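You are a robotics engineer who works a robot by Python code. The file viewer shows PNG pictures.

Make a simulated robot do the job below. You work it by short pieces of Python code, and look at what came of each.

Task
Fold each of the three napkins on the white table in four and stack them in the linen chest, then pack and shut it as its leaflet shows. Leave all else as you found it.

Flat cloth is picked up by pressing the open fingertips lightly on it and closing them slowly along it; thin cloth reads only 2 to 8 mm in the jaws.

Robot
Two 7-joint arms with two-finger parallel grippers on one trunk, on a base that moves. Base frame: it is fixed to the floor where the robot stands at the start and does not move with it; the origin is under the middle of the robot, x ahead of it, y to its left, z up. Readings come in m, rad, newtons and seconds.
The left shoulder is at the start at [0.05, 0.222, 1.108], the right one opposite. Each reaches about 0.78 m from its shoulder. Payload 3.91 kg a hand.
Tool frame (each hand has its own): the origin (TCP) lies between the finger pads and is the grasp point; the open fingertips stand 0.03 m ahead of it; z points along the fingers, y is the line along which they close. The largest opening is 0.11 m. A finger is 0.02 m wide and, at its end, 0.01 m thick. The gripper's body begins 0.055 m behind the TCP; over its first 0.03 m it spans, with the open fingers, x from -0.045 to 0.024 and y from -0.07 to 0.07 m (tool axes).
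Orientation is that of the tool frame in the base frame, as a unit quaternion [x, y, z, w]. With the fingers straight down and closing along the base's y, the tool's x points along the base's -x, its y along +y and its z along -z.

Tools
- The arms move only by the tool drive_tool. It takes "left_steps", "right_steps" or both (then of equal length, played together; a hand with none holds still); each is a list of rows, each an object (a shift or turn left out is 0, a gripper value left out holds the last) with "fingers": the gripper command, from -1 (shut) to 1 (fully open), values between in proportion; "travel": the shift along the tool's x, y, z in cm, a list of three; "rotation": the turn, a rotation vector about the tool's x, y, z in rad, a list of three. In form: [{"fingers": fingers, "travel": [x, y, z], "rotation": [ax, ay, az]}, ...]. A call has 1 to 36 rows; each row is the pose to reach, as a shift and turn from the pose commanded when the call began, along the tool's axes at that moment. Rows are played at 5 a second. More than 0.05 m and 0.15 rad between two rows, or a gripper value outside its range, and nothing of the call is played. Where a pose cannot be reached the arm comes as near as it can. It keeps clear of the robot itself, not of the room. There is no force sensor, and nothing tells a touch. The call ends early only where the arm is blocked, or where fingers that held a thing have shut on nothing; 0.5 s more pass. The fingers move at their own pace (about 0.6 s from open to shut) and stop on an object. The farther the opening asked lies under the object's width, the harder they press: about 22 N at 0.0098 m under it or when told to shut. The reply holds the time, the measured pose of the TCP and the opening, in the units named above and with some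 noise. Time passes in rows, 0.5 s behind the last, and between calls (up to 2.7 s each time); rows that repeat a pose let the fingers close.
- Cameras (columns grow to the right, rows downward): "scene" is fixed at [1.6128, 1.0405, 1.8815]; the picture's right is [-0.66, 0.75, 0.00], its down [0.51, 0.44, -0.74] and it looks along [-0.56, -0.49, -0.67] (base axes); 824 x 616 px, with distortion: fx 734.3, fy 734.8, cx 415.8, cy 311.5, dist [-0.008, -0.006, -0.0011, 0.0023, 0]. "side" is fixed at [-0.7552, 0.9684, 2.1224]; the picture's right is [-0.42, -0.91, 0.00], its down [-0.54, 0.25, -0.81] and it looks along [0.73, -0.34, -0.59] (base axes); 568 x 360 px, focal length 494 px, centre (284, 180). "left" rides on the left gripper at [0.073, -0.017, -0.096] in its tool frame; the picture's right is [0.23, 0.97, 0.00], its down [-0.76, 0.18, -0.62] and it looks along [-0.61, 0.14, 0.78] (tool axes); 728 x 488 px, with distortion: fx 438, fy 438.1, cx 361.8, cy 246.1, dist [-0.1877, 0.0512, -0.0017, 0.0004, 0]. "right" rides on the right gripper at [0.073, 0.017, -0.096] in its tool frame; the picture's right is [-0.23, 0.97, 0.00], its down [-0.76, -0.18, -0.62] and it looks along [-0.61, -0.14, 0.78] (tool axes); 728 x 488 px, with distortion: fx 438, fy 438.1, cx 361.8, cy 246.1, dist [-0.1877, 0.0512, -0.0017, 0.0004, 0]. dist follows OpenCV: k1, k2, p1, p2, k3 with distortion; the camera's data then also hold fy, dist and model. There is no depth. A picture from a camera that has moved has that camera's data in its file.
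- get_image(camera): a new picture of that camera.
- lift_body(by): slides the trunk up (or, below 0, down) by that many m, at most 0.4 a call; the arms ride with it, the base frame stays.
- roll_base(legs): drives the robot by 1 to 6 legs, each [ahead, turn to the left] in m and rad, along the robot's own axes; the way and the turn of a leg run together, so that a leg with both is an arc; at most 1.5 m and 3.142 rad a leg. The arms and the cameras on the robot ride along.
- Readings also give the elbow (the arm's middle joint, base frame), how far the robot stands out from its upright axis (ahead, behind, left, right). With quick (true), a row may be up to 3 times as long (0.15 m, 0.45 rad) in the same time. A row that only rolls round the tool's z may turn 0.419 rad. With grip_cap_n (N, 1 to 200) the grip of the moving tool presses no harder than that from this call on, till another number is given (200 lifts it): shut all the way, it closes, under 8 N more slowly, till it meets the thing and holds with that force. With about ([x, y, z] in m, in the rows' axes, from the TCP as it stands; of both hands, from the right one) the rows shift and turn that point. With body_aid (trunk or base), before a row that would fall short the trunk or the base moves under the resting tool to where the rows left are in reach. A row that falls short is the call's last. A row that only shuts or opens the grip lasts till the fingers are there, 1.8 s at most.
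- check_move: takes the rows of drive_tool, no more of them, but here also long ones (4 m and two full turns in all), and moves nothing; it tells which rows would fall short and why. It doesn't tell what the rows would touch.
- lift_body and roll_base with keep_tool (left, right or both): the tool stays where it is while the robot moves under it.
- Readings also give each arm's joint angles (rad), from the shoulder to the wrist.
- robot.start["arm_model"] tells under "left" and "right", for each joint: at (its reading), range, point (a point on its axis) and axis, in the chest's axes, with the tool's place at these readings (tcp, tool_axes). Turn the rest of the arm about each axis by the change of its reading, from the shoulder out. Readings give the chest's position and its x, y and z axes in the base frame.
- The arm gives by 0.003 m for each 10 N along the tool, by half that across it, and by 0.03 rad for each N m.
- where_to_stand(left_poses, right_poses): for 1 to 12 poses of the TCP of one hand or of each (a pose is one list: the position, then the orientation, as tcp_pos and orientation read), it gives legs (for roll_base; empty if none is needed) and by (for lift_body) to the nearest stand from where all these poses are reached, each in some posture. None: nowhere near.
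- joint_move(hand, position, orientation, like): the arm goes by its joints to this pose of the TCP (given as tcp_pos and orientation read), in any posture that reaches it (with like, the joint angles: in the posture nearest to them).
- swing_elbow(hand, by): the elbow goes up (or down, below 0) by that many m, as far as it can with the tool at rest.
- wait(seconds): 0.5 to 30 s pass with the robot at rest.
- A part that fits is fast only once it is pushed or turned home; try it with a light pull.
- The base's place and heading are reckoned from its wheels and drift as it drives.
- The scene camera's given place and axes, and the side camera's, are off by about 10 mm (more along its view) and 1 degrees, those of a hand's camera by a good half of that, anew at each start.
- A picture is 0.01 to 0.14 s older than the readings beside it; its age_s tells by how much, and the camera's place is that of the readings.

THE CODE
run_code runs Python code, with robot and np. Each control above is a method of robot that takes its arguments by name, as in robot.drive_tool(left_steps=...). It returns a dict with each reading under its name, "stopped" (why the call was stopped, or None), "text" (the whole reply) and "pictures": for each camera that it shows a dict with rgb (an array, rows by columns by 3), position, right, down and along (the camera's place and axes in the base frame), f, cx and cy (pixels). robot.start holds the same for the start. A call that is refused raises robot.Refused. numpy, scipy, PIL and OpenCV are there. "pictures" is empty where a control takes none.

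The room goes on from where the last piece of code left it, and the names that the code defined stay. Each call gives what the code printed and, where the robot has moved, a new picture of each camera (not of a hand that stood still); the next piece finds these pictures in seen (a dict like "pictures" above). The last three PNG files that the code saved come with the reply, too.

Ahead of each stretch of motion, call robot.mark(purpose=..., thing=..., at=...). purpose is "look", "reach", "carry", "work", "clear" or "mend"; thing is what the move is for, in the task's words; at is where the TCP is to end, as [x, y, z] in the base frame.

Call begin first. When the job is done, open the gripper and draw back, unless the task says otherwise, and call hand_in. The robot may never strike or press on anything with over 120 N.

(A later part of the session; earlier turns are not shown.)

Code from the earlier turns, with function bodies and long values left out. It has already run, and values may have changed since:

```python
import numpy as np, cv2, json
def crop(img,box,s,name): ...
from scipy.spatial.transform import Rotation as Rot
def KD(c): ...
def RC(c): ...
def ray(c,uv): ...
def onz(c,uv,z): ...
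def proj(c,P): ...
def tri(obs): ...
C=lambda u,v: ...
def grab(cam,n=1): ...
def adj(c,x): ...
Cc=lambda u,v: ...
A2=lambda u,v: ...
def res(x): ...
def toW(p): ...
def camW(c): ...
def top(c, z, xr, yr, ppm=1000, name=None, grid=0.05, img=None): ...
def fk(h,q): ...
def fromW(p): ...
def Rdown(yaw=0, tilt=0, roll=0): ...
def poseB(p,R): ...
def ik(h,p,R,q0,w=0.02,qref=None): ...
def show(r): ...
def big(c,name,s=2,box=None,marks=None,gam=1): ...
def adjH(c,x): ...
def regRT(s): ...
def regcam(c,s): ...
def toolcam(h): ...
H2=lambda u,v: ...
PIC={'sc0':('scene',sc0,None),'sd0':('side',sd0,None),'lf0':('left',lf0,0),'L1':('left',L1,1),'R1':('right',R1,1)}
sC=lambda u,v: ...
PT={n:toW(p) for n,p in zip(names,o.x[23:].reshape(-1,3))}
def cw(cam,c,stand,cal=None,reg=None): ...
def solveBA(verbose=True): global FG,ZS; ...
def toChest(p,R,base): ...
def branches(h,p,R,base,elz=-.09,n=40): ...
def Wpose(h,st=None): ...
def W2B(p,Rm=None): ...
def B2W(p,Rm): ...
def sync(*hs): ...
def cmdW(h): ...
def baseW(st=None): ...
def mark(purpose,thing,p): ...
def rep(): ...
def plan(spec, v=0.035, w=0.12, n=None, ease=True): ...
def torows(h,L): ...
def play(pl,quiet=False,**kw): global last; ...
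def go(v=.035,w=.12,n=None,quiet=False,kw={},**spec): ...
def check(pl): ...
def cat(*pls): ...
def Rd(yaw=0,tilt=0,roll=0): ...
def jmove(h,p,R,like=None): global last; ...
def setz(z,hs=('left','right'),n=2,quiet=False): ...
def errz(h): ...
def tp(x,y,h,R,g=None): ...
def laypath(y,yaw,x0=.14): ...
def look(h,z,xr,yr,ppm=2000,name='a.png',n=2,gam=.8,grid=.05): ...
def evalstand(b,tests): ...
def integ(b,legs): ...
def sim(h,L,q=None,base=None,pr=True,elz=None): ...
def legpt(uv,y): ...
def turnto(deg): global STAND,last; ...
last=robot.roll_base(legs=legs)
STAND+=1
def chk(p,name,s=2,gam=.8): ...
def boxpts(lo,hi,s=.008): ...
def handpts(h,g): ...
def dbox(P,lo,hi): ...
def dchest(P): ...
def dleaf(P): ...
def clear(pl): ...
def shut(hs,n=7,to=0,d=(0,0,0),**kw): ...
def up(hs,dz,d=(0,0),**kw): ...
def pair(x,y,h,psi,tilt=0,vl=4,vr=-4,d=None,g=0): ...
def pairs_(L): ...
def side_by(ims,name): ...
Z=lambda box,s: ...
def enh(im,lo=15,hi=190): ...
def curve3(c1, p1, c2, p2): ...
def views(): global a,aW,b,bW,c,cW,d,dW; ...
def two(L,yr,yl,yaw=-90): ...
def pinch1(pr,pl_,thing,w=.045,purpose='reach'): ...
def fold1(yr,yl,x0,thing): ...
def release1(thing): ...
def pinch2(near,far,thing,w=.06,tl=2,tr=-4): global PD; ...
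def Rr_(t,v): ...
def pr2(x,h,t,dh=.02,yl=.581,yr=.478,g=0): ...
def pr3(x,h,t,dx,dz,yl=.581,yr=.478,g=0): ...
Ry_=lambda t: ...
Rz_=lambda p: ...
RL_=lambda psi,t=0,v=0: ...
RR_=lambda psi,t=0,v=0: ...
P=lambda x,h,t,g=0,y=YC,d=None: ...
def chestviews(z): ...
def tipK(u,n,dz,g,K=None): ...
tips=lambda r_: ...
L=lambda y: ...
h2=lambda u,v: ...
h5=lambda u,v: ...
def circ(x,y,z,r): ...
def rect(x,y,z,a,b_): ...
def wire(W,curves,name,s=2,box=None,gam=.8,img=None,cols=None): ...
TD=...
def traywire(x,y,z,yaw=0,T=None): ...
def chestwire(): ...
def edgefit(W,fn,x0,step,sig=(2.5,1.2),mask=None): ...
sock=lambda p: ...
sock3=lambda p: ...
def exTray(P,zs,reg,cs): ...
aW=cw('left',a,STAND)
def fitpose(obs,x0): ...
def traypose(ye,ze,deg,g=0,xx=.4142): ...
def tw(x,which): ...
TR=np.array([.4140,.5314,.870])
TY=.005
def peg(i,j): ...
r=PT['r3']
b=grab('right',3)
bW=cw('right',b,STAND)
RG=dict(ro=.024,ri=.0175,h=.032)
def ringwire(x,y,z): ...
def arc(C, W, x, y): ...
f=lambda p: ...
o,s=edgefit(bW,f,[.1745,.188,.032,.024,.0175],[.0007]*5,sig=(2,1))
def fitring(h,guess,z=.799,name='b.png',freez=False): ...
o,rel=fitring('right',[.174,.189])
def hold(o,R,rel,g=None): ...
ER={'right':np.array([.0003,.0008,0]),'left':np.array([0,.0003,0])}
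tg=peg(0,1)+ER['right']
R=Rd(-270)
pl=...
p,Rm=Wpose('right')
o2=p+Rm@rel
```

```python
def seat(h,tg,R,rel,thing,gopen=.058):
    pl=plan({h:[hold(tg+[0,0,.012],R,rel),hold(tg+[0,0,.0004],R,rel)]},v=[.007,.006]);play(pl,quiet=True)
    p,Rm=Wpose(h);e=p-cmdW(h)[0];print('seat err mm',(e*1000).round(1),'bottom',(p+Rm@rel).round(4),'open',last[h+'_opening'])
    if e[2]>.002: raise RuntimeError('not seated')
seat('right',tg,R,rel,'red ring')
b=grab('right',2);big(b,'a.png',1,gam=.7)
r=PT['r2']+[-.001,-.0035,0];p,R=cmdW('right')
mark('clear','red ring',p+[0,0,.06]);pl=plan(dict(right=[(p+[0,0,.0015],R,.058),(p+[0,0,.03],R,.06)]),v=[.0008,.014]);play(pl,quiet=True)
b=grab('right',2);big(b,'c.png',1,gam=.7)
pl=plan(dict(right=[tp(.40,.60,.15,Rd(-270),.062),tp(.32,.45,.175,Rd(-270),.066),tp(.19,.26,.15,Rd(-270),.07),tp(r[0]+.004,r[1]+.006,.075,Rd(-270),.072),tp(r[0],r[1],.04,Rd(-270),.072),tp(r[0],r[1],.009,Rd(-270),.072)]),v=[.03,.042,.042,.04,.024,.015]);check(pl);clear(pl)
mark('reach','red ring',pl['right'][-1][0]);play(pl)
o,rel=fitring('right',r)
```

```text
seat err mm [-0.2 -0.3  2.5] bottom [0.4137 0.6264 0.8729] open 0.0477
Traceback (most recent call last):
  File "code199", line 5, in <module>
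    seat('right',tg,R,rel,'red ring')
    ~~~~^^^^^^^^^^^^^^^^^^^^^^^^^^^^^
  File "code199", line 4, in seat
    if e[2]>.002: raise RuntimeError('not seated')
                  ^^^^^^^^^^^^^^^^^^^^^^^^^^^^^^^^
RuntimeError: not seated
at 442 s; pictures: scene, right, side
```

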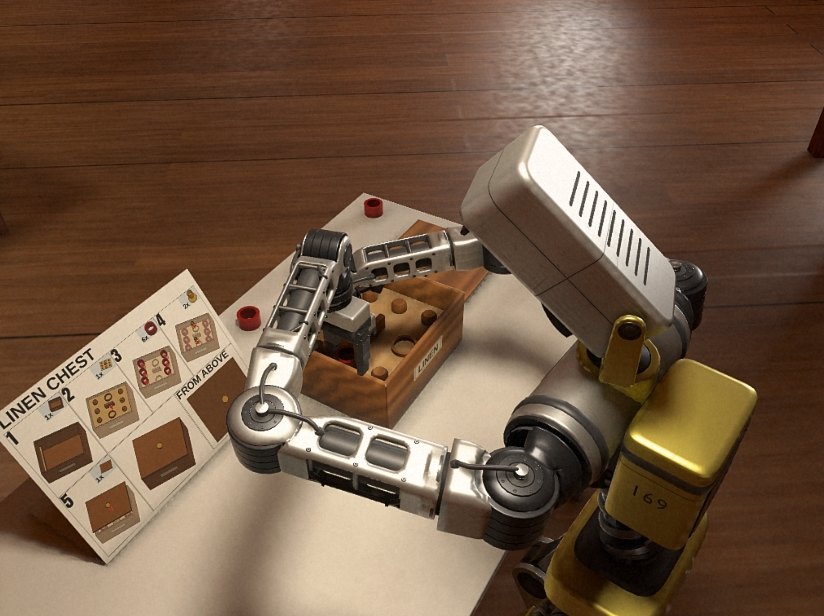

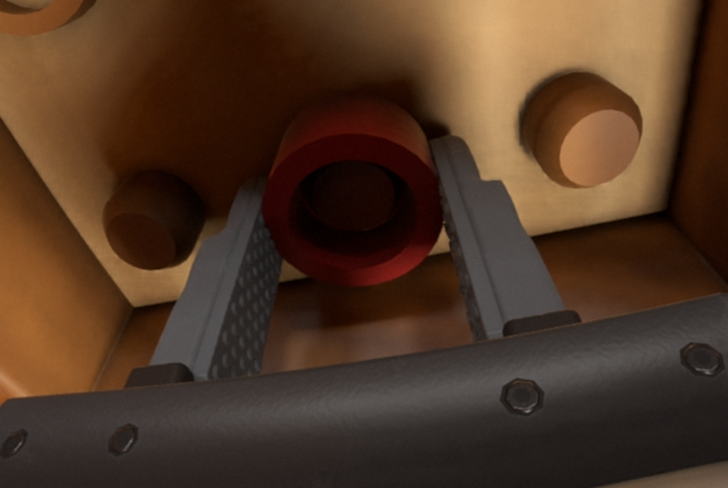

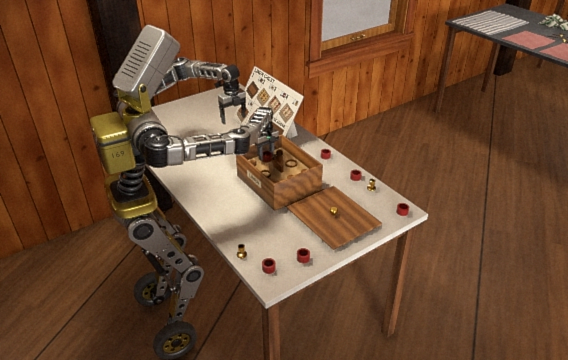

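```python
views();p,Rm=Wpose('right');o2=p+Rm@rel;print(o2);rep()
x_,s=edgefit(bW,lambda p:tw(np.r_[p,0,0,TY],[6,14,18,0]),TR,[.0007]*3,sig=(1.5,.9));print(x_,s)
wire(bW,ringwire(*o2)+traywire(*x_,TY),'b.png',2,gam=.55);big(b,'a.png',4,(240,70,470,300),gam=.45)
```

```text
[0.4137 0.6264 0.8729]
left p [0.3335 0.7574 1.0708] err mm [-0.3 -0.5  0.8] rot [-0.    -0.004  0.003] open 0.0903 q [ 1.66  0.46 -1.43  1.61  1.66 -1.75 -0.28] el [0.23 1.02 1.21]
right p [0.414  0.6283 0.9124] err mm [-0.2 -0.3  2.5] rot [-0.    -0.002 -0.   ] open 0.0477 q [ 1.44  0.09 -1.61  0.92 -1.65  1.45  2.28] el [0.18 0.46 1.14]
base [-0.1295  0.7301  1.1791 -0.1246] stopped None {"right joints allow a turn about the tool's z of": [0.698, -5.236]}
[0.4128 0.532  0.871 ] 0.5114833440660334
at 442 s; pictures: b.png, a.png
```

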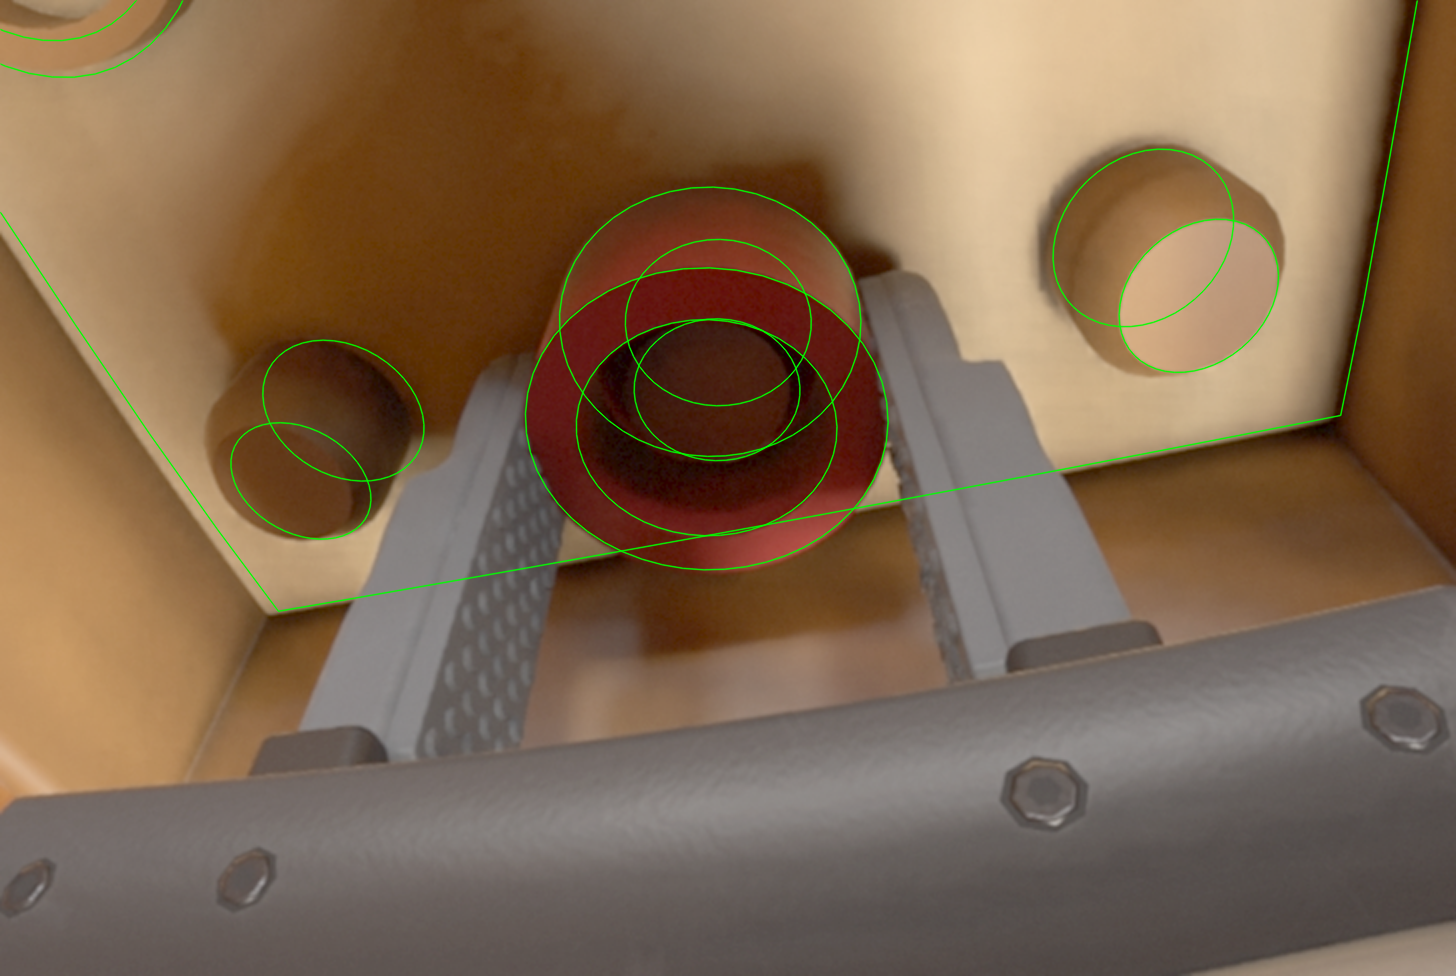

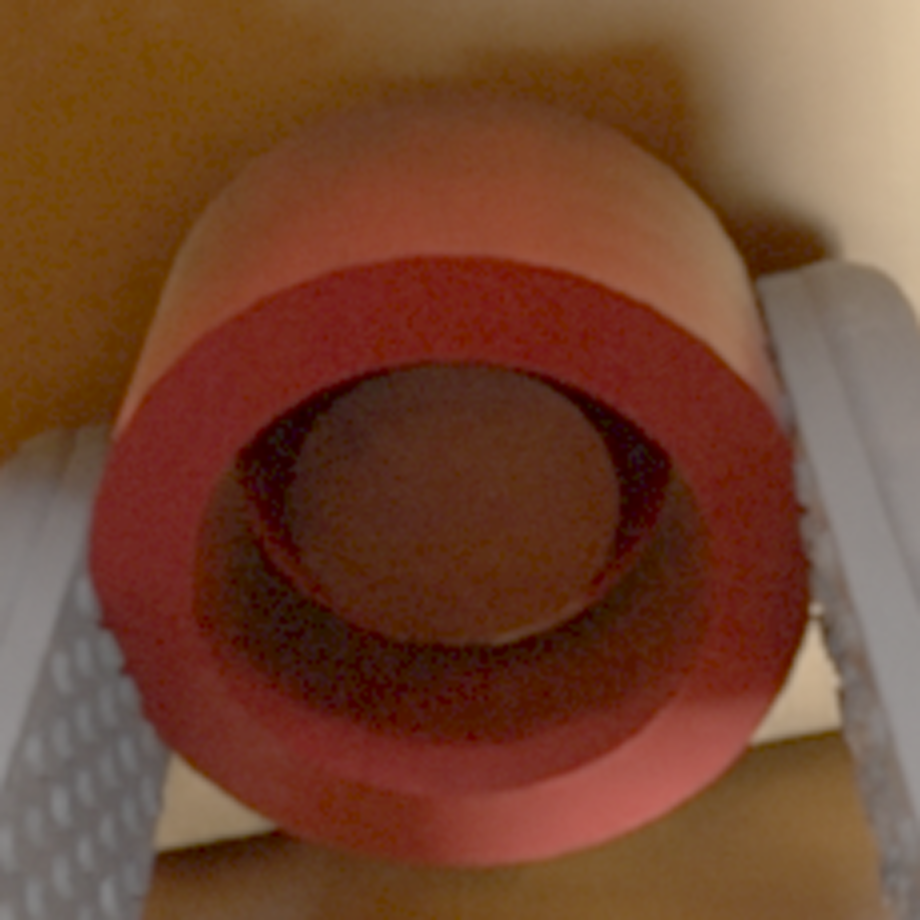

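```python
TR=np.array([.4138,.5314,.8722])
r=PT['r2']+[-.001,-.0035,0];p,R=cmdW('right')
mark('clear','red ring',p+[0,0,.06]);pl=plan(dict(right=[(p+[0,0,.003],R,.059),(p+[0,0,.03],R,.06)]),v=[.0015,.014]);play(pl,quiet=True)
b=grab('right',2);big(b,'c.png',1,gam=.7)
pl=plan(dict(right=[tp(.405,.61,.15,Rd(-270),.062),tp(.32,.45,.175,Rd(-270),.066),tp(.19,.26,.15,Rd(-270),.07),tp(r[0]+.004,r[1]+.006,.075,Rd(-270),.072),tp(r[0],r[1],.04,Rd(-270),.072),tp(r[0],r[1],.009,Rd(-270),.072)]),v=[.03,.042,.042,.04,.024,.015]);check(pl);clear(pl)
mark('reach','red ring',pl['right'][-1][0]);play(pl)
o,rel=fitring('right',r)
```

```text
21 every row is in reach
{'hh': (0.041, 0), 'ch': (0.0374, 8), 'leaf': (0.1403, 0), 'zmin': (0.809, 20)}
left p [0.3339 0.7574 1.0704] err mm [ 0.1 -0.5  0.4] rot [-0.    -0.004  0.003] open 0.0903 q [ 1.67  0.46 -1.43  1.61  1.66 -1.75 -0.28] el [0.23 1.02 1.21]
right p [0.0927 0.1239 0.8384] err mm [-0.7 -0.9 -0.6] rot [-0.002 -0.004 -0.   ] open 0.0714 q [ 1.23  1.62 -1.76  1.51 -1.52  1.03  1.31] el [-0.14  0.21  1.17]
base [-0.129   0.7299  1.1787 -0.1246] stopped None {"right joints allow a turn about the tool's z of": [1.571, -4.189]}
ring [0.0919 0.1282 0.799 ] score 1.21 in tool [-0.0044  0.001   0.0394]
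at 448 s; pictures: scene, right, side, c.png, b.png
```

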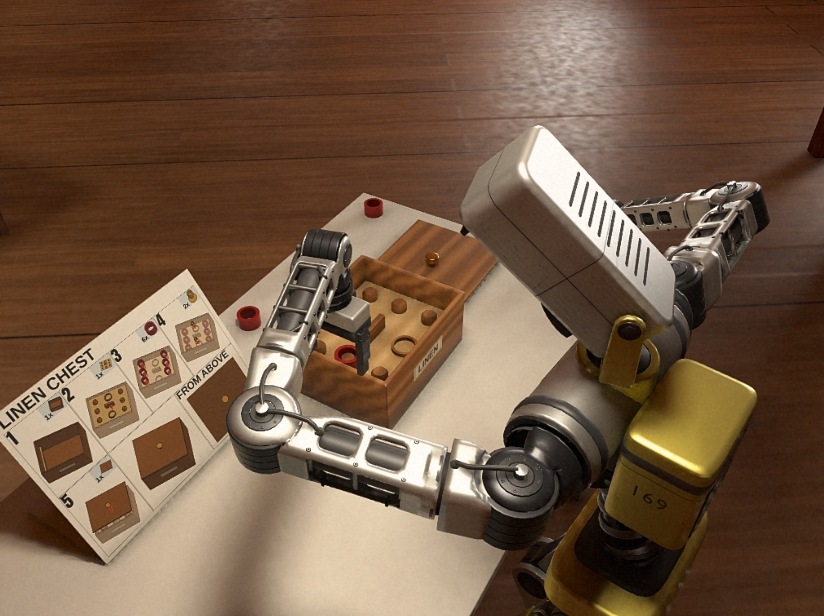

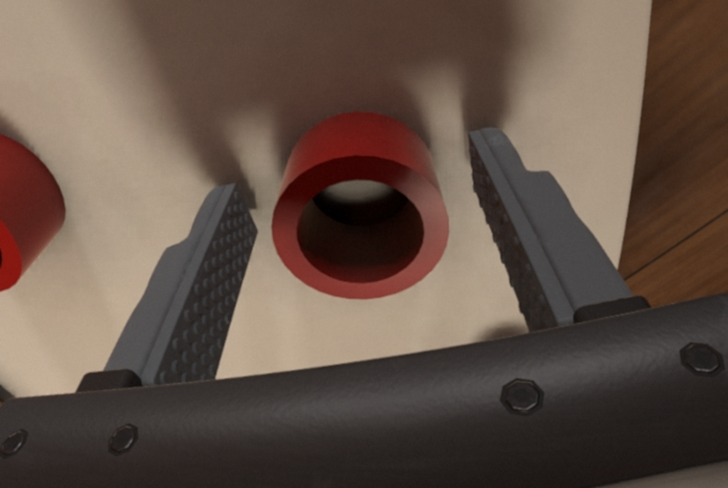

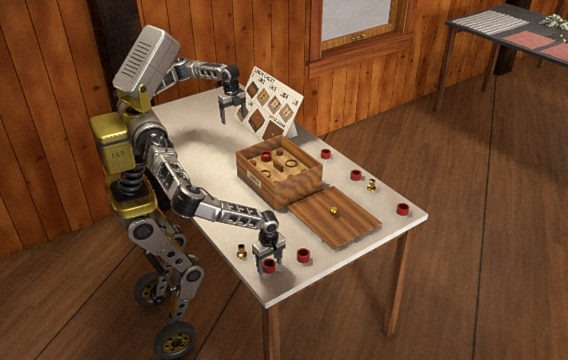

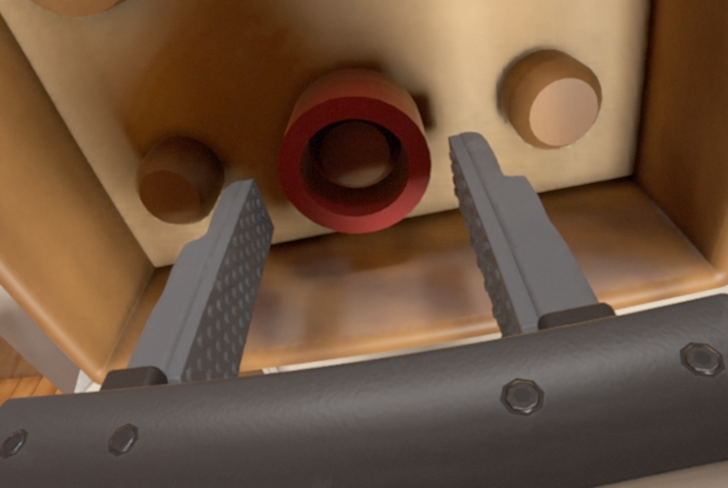

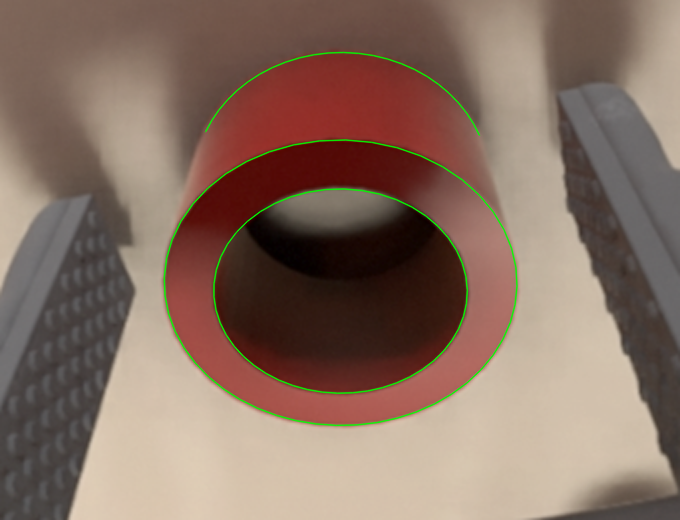

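```python
def gripring(h,o,thing='red ring',at=None):
    p,R=cmdW(h);pm,_=Wpose(h);t=tips((pm,R,0));d=np.r_[(o[:2]-(pm+R[:,2]*((pm[2]-.815)/-R[2,2]))[:2]),0]
    mark('carry',thing,at);play({h:[(p+d*.7,R,.068),(p+d,R,.061),(p+d,R,.05),(p+d,R,.043),(p+d,R,.043)]},quiet=True);print('open',last[h+'_opening'])
    return fitring(h,o)
o,rel=gripring('right',o,at=peg(-1,1)+[0,0,.04])
tg=peg(-1,1)+ER['right'];R0=Rd(-270);R=Rd(-225)
pl=plan(dict(right=[hold([o[0]+.002,o[1]+.003,.845],R0,rel),hold([.17,.25,.94],Rd(-262),rel),hold([.285,.43,.968],Rd(-245),rel),hold([.338,.595,.955],Rd(-228),rel),hold(tg+[0,0,.052],R,rel),hold(tg+[0,0,.027],R,rel)]),v=[.022,.04,.042,.04,.022,.012]);check(pl);clear(pl)
play(pl)
views();p,Rm=Wpose('right');o2=p+Rm@rel;print(o2-peg(-1,1))
wire(bW,ringwire(*o2)+traywire(*TR,TY),'b.png',2)
```

```text
open 0.0492
ring [0.0916 0.1284 0.799 ] score 1.16 in tool [0.     0.0004 0.0402]
21 every row is in reach
{'hh': (0.0358, 16), 'ch': (0.013, 18), 'leaf': (0.2043, 20), 'zmin': (0.8199, 0)}
left p [0.3339 0.7574 1.0704] err mm [ 0.1 -0.5  0.4] rot [-0.    -0.004  0.003] open 0.0903 q [ 1.67  0.46 -1.44  1.61  1.66 -1.74 -0.28] el [0.23 1.02 1.21]
right p [0.3424 0.6261 0.9388] err mm [ 0.  -0.6 -0.6] rot [-0.004  0.001 -0.002] open 0.0492 q [ 1.48  0.3  -1.61  1.42 -1.64  1.49  1.78] el [0.17 0.4  1.15]
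base [-0.129   0.7299  1.179  -0.1246] stopped None {"right joints allow a turn about the tool's z of": [1.222, -4.712]}
[0.0003 0.     0.0264]
at 454 s; pictures: scene, right, side, b.png
```

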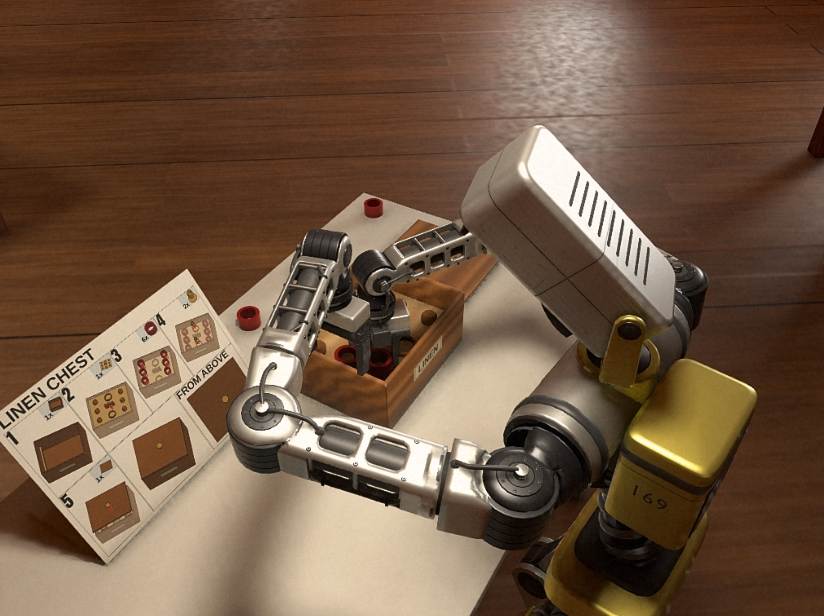

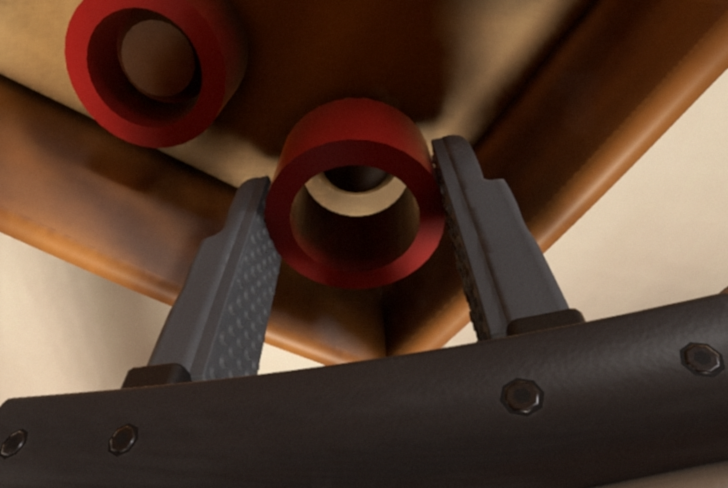

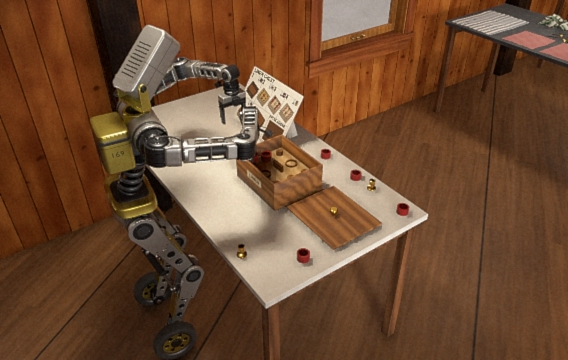

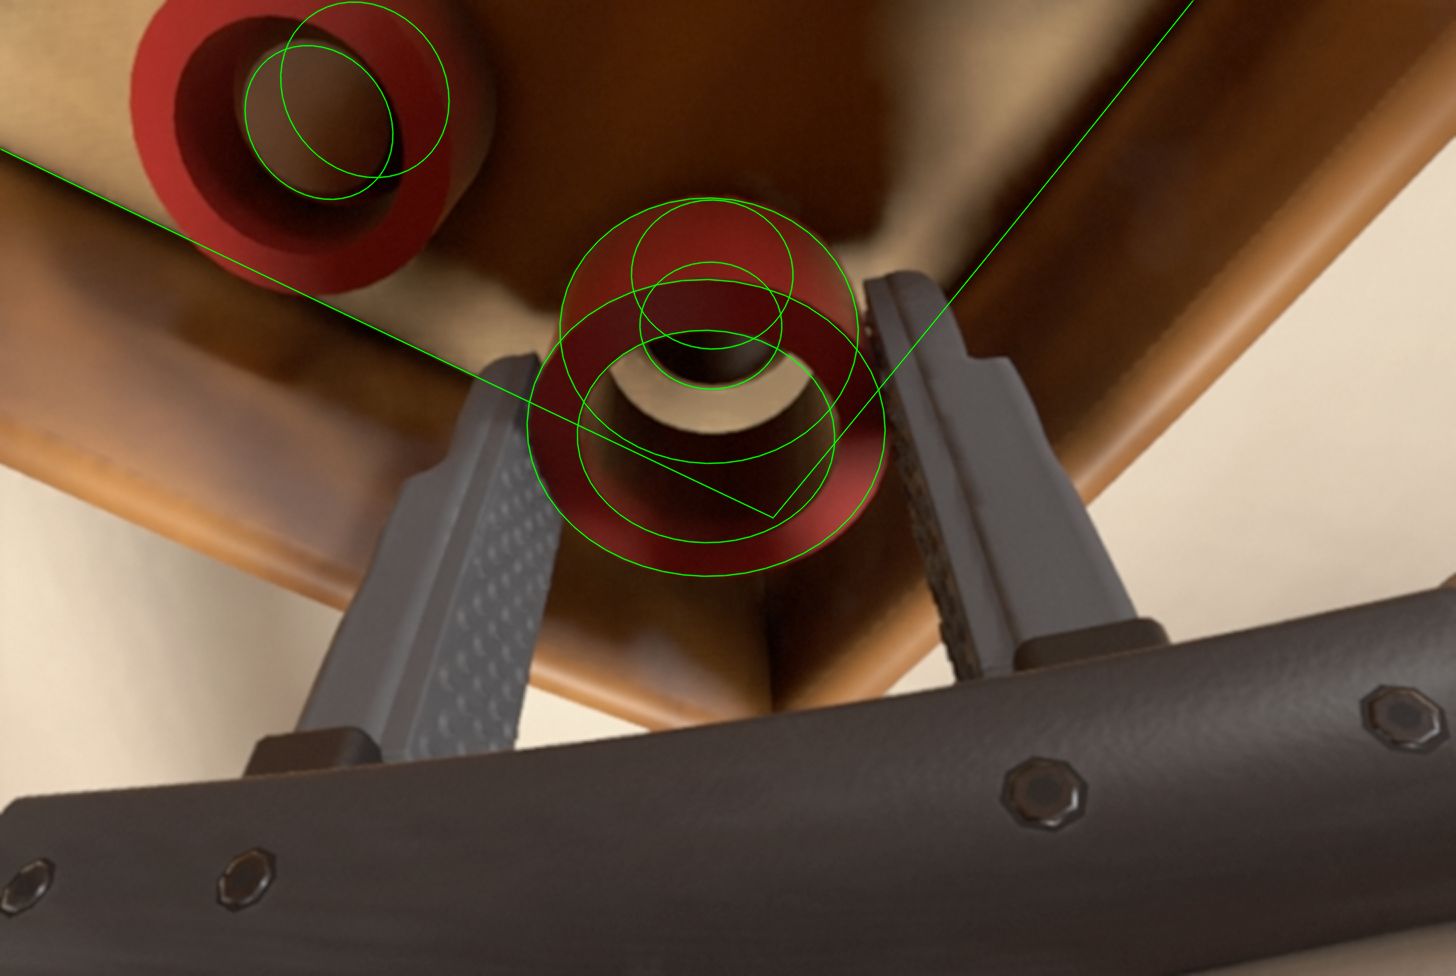

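```python
def seat(h,tg,R,rel,thing,gopen=.059):
    pl=plan({h:[hold(tg+[0,0,.012],R,rel),hold(tg+[0,0,.0003],R,rel)]},v=[.008,.006]);play(pl,quiet=True)
    p,Rm=Wpose(h);e=p-cmdW(h)[0];print('seat err mm',(e*1000).round(1),'bottom',(p+Rm@rel).round(4),'open',last[h+'_opening'])
    if e[2]>.003: raise RuntimeError('not seated')
    p,R=cmdW(h);mark('clear',thing,p+[0,0,.07]);pl=plan({h:[(p+[0,0,.002],R,gopen),(p+[0,0,.035],R,gopen)]},v=[.0008,.016]);play(pl,quiet=True)
    big(grab(h,2),'c.png',1,gam=.7)
seat('right',tg,R,rel,'red ring')
r=PT['r1']+[-.002,-.001,0];p,R=cmdW('right')
pl=plan(dict(right=[tp(p[0],p[1]-.004,.152,Rd(-225),.06),tp(.31,.45,.175,Rd(-242),.066),tp(.245,.24,.14,Rd(-262),.07),tp(r[0]+.001,r[1]+.007,.075,Rd(-270),.072),tp(r[0],r[1],.04,Rd(-270),.072),tp(r[0],r[1],.009,Rd(-270),.072)]),v=[.025,.042,.042,.04,.024,.015]);check(pl);clear(pl)
mark('reach','red ring',pl['right'][-1][0]);play(pl)
o,rel=fitring('right',r)
```

```text
seat err mm [-0.2 -0.5  0.6] bottom [0.342  0.6257 0.8731] open 0.0492
21 every row is in reach
{'hh': (0.0344, 1), 'ch': (0.0073, 0), 'leaf': (0.2095, 0), 'zmin': (0.809, 20)}
left p [0.3339 0.7574 1.0704] err mm [ 0.1 -0.5  0.4] rot [-0.    -0.004  0.003] open 0.0903 q [ 1.67  0.46 -1.44  1.61  1.66 -1.74 -0.28] el [0.23 1.02 1.21]
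right p [0.223  0.0945 0.8387] err mm [-0.9 -1.  -0.3] rot [-0.004 -0.002  0.002] open 0.0714 q [ 1.22  1.16 -1.62  0.88 -1.44  1.19  1.14] el [-0.01  0.22  1.13]
base [-0.129   0.7299  1.1797 -0.1246] stopped None {"right joints allow a turn about the tool's z of": [1.745, -4.014]}
ring [0.2238 0.0967 0.799 ] score 1.23 in tool [-0.0024 -0.0007  0.0397]
at 462 s; pictures: scene, right, side, c.png, b.png
```

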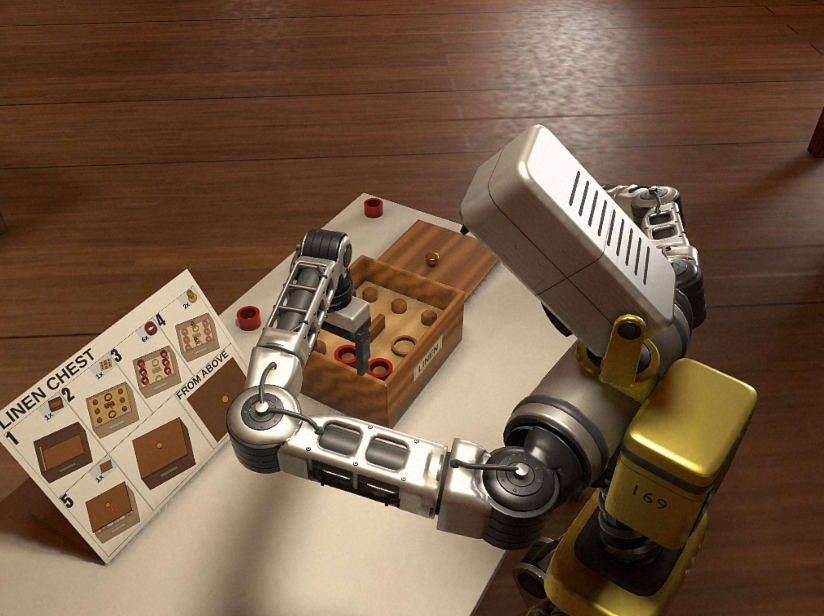

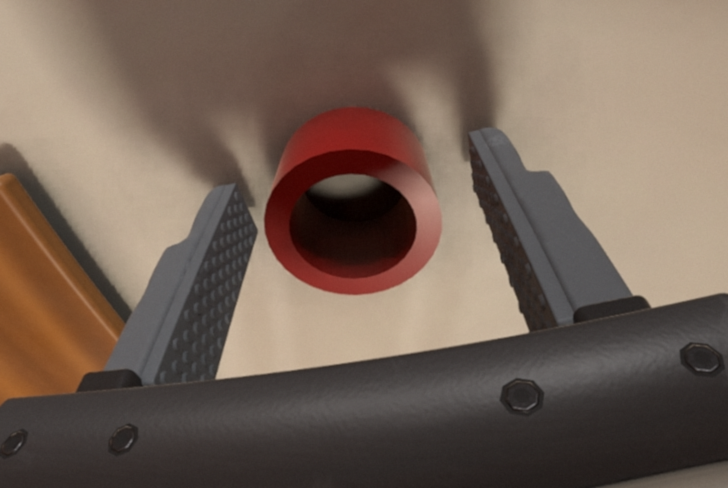

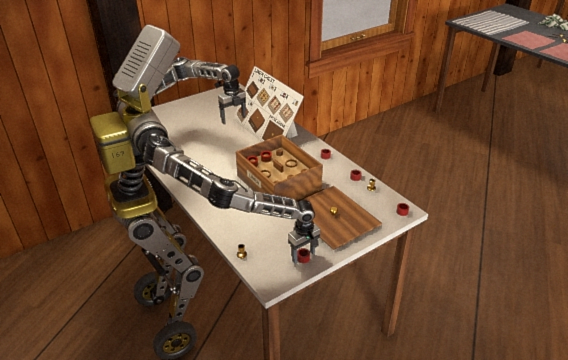

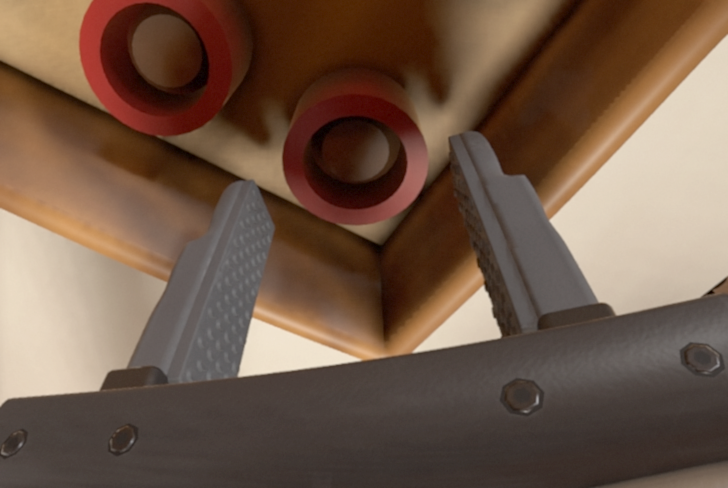

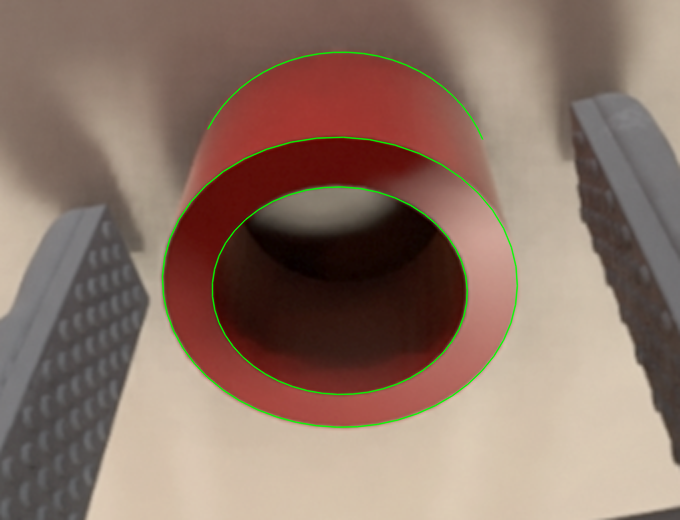

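```python
o,rel=gripring('right',o,at=peg(-1,-1)+[0,0,.04])
tg=peg(-1,-1)+ER['right'];R0=Rd(-270);R=Rd(-225)
pl=plan(dict(right=[hold([o[0]+.001,o[1]+.005,.845],R0,rel),hold([.26,.22,.94],Rd(-258),rel),hold([.315,.365,.965],Rd(-236),rel),hold(tg+[-.002,-.006,.078],R,rel),hold(tg+[0,0,.05],R,rel),hold(tg+[0,0,.027],R,rel)]),v=[.022,.04,.04,.032,.018,.012]);check(pl);clear(pl)
print(min((p_+R_@rel)[2] for p_,R_,g_ in pl['right'] if .355<(p_+R_@rel)[1]<.418))
play(pl)
views();p,Rm=Wpose('right');o2=p+Rm@rel;print(o2-peg(-1,-1));PIC['R14']=('right',b,STAND)
wire(bW,ringwire(*o2)+traywire(*TR,TY),'b.png',2)
```

```text
open 0.0488
ring [0.2241 0.0968 0.799 ] score 1.18 in tool [-0.0001  0.0004  0.0399]
17 every row is in reach
{'hh': (0.1997, 13), 'ch': (0.0139, 16), 'leaf': (0.2294, 16), 'zmin': (0.8194, 0)}
0.9585651740855843
left p [0.3339 0.7574 1.0704] err mm [ 0.1 -0.5  0.4] rot [-0.    -0.004  0.003] open 0.0903 q [ 1.67  0.46 -1.44  1.61  1.66 -1.74 -0.28] el [0.23 1.02 1.21]
right p [0.3436 0.437  0.9389] err mm [ 0.1 -0.6 -0.2] rot [-0.001  0.004 -0.002] open 0.0488 q [ 1.47  0.74 -1.58  1.48 -1.64  1.49  1.4 ] el [0.1  0.29 1.16]
base [-0.1291  0.73    1.179  -0.1246] stopped None {"right joints allow a turn about the tool's z of": [1.571, -4.363]}
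[0.0003 0.0002 0.0268]
at 467 s; pictures: scene, right, side, b.png
```

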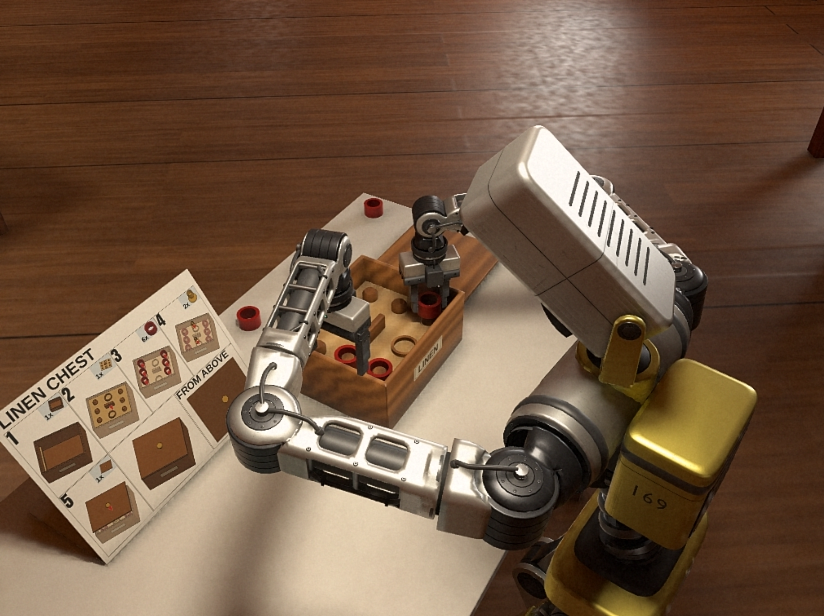

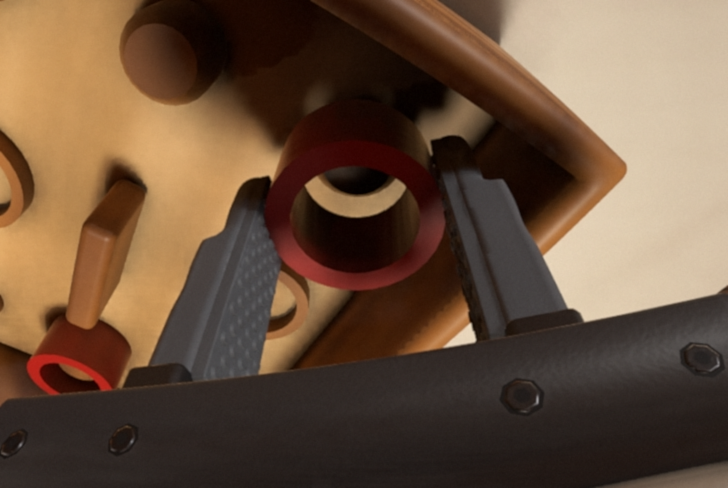

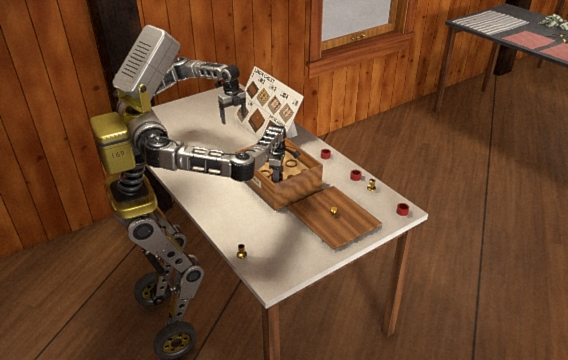

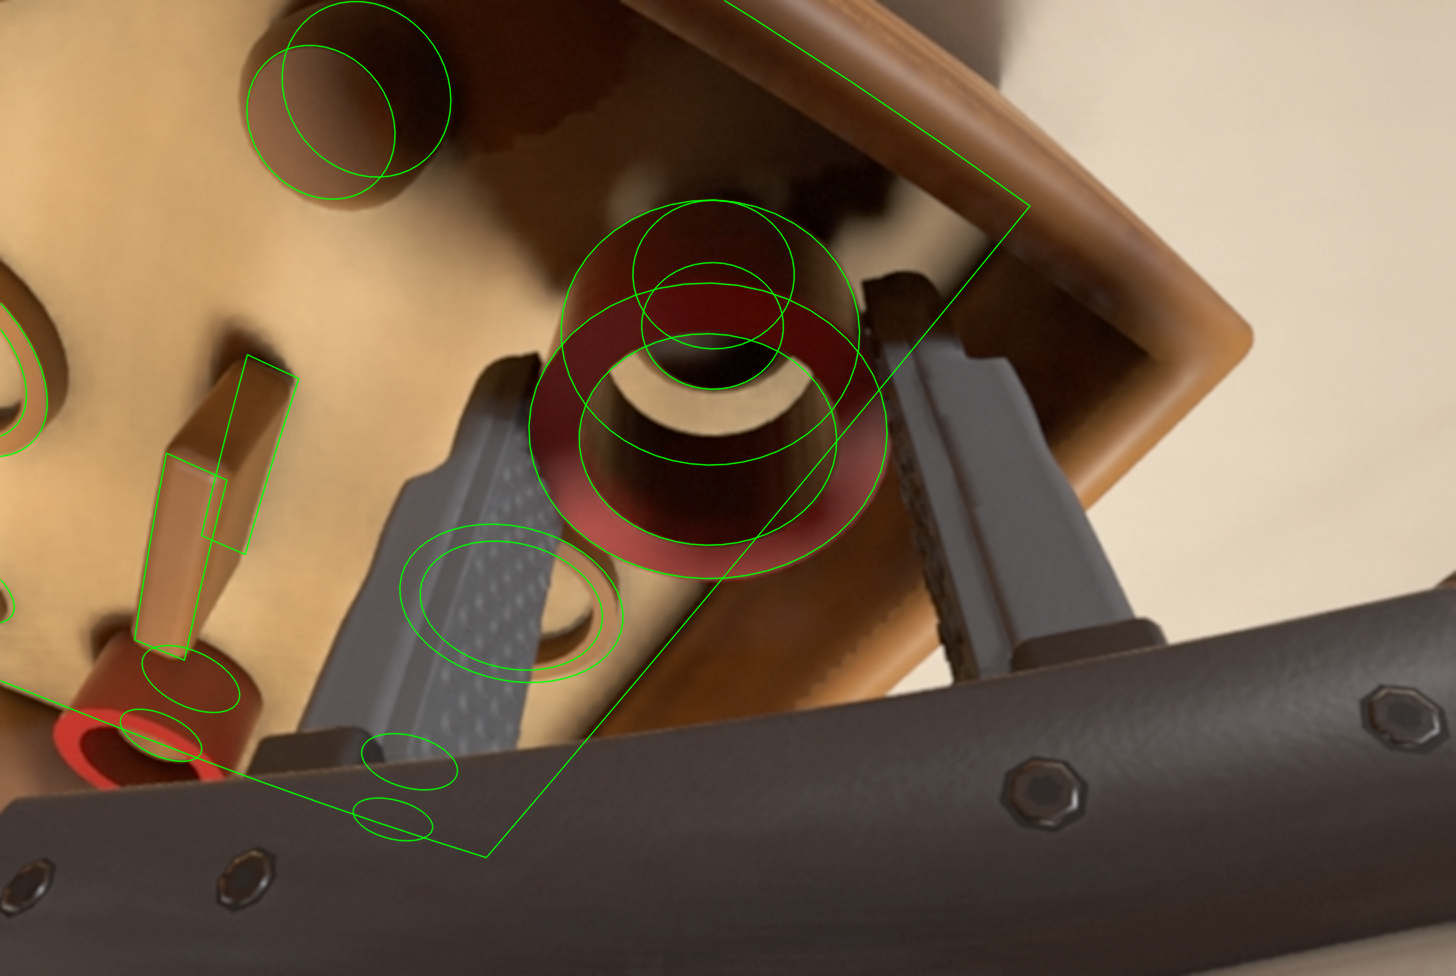

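```python
seat('right',tg,R,rel,'red ring')
def Rt_(yaw,tilt): return Rd(yaw)@Rot.from_euler('y',np.radians(tilt)).as_matrix()   # lean about the closing axis; >0: tips toward the camera's side
print(Rt_(0,20)[:,2])
S1=TR+[-TD['sx'],0,0];S2=TR+[TD['sx'],0,0]
def evalstand(xb,yb,z,hd,pr=True):
    base=np.array([xb,yb,z,np.radians(hd)]);qL=[1.5,.8,-1.6,1.8,1.5,-1.5,0];qR=[1.5,.6,-1.6,1.5,-1.6,1.5,1.5];out=[]
    T=[('left','r4',tp(.7167,.0754,.009,Rd(90))),('left','r5',tp(.718,.364,.009,Rd(90))),('left','r6',tp(.7155,.575,.009,Rd(90))),('left','r6up',tp(.70,.575,.12,Rd(90))),('left','r5up',tp(.68,.38,.12,Rd(90))),('left','H2',tp(.73,.262,.03,Rd(90))),('left','H2up',tp(.69,.29,.12,Rd(90))),
     ('left','D',tp(*peg(1,-1)[:2],.082,Rd(45))),('left','E',tp(*peg(0,-1)[:2],.082,Rd(90))),('left','F',tp(*peg(1,1)[:2],.082,Rd(135))),('left','S2',tp(*S2[:2],.105,Rd(135))),('left','knob',tp(.463,.21,.02,Rd(90))),('left','lid',tp(.414,.531,.15,Rd(90))),
     ('right','S1',tp(*S1[:2],.102,Rt_(0,25))),('right','S1up',tp(*S1[:2],.17,Rt_(0,25))),('right','S2',tp(*S2[:2],.102,Rd(0)))]
    for h,n,(p,R,g) in T:
        pc,Rc=toChest(p,R,base);q,e,er,el=ik(h,pc,Rc,np.array(qL if h=='left' else qR,float));out.append(f'{n}:q2 {q[1]:.2f} q4 {q[3]:.2f} q7 {q[6]:.1f}'+(f' ERR {e:.3f}' if e>.001 else ''))
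    print(xb,yb,z,hd,'\n  ',' | '.join(out))
for s_ in [(.93,.53,1.23,180),(.94,.50,1.22,180),(.95,.53,1.2,180),(.96,.53,1.18,180),(.94,.48,1.2,174)]: evalstand(*s_)
```

```text
seat err mm [ 0.2 -0.3  0.6] bottom [0.3432 0.437  0.8731] open 0.0488
[-0.342   0.     -0.9397]
0.93 0.53 1.23 180 
   r4:q2 1.73 q4 2.01 q7 -1.2 | r5:q2 0.88 q4 2.34 q7 0.1 | r6:q2 0.07 q4 1.90 q7 0.4 | r6up:q2 0.07 q4 2.07 q7 0.5 | r5up:q2 0.86 q4 2.47 q7 0.1 | H2:q2 1.36 q4 2.44 q7 -0.3 | H2up:q2 1.29 q4 2.50 q7 -0.3 ERR 0.006 | D:q2 0.48 q4 1.61 q7 -1.2 | E:q2 0.34 q4 1.24 q7 -0.7 | F:q2 -0.13 q4 1.08 q7 0.4 | S2:q2 0.21 q4 1.44 q7 0.5 | knob:q2 0.91 q4 1.43 q7 -1.0 | lid:q2 0.10 q4 1.10 q7 -0.6 | S1:q2 0.11 q4 1.16 q7 1.2 | S1up:q2 0.14 q4 1.24 q7 1.2 | S2:q2 0.21 q4 1.45 q7 1.3
0.94 0.5 1.22 180 
   r4:q2 1.70 q4 2.09 q7 -1.0 | r5:q2 0.76 q4 2.32 q7 0.2 | r6:q2 -0.02 q4 1.81 q7 0.4 | r6up:q2 -0.02 q4 1.95 q7 0.4 | r5up:q2 0.73 q4 2.41 q7 0.1 | H2:q2 1.23 q4 2.46 q7 -0.2 | H2up:q2 1.15 q4 2.50 q7 -0.2 ERR 0.003 | D:q2 0.38 q4 1.53 q7 -1.2 | E:q2 0.24 q4 1.13 q7 -0.7 | F:q2 -0.26 q4 0.88 q7 0.4 | S2:q2 0.10 q4 1.32 q7 0.5 | knob:q2 0.84 q4 1.43 q7 -0.9 | lid:q2 -0.03 q4 0.93 q7 -0.6 | S1:q2 0.19 q4 1.19 q7 1.2 | S1up:q2 0.22 q4 1.27 q7 1.1 | S2:q2 0.29 q4 1.49 q7 1.2
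0.95 0.53 1.2 180 
   r4:q2 1.75 q4 2.04 q7 -1.2 | r5:q2 0.90 q4 2.38 q7 0.0 | r6:q2 0.08 q4 1.93 q7 0.4 | r6up:q2 0.08 q4 2.05 q7 0.4 | r5up:q2 0.87 q4 2.44 q7 0.0 | H2:q2 1.38 q4 2.47 q7 -0.3 | H2up:q2 1.29 q4 2.50 q7 -0.3 ERR 0.002 | D:q2 0.46 q4 1.56 q7 -1.2 | E:q2 0.31 q4 1.16 q7 -0.7 | F:q2 -0.15 q4 1.01 q7 0.4 | S2:q2 0.19 q4 1.38 q7 0.4 | knob:q2 0.89 q4 1.39 q7 -1.0 | lid:q2 0.05 q4 0.98 q7 -0.6 | S1:q2 0.08 q4 1.08 q7 1.1 | S1up:q2 0.11 q4 1.14 q7 1.1 | S2:q2 0.19 q4 1.38 q7 1.2
0.96 0.53 1.18 180 
   r4:q2 1.77 q4 2.05 q7 -1.2 | r5:q2 0.91 q4 2.40 q7 0.0 | r6:q2 0.09 q4 1.94 q7 0.4 | r6up:q2 0.09 q4 2.03 q7 0.4 | r5up:q2 0.87 q4 2.42 q7 -0.0 | H2:q2 1.40 q4 2.49 q7 -0.4 | H2up:q2 1.28 q4 2.49 q7 -0.4 | D:q2 0.46 q4 1.53 q7 -1.3 | E:q2 0.29 q4 1.11 q7 -0.7 | F:q2 -0.16 q4 0.97 q7 0.4 | S2:q2 0.18 q4 1.34 q7 0.4 | knob:q2 0.88 q4 1.37 q7 -1.1 | lid:q2 0.02 q4 0.91 q7 -0.7 | S1:q2 0.07 q4 1.03 q7 1.1 | S1up:q2 0.09 q4 1.08 q7 1.1 | S2:q2 0.18 q4 1.35 q7 1.2
0.94 0.48 1.2 174 
   r4:q2 1.86 q4 2.22 q7 -1.0 | r5:q2 0.78 q4 2.41 q7 0.3 | r6:q2 -0.00 q4 1.84 q7 0.5 | r6up:q2 0.00 q4 1.97 q7 0.5 | r5up:q2 0.76 q4 2.48 q7 0.3 | H2:q2 1.29 q4 2.50 q7 -0.1 ERR 0.013 | H2up:q2 1.17 q4 2.50 q7 -0.1 ERR 0.018 | D:q2 0.48 q4 1.63 q7 -1.1 | E:q2 0.37 q4 1.27 q7 -0.5 | F:q2 -0.16 q4 0.98 q7 0.5 | S2:q2 0.19 q4 1.41 q7 0.5 | knob:q2 1.00 q4 1.59 q7 -0.8 | lid:q2 0.09 q4 1.05 q7 -0.5 | S1:q2 0.09 q4 1.11 q7 1.1 | S1up:q2 0.12 q4 1.17 q7 1.0 | S2:q2 0.21 q4 1.42 q7 1.1
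at 470 s; pictures: scene, right, side, c.png
```

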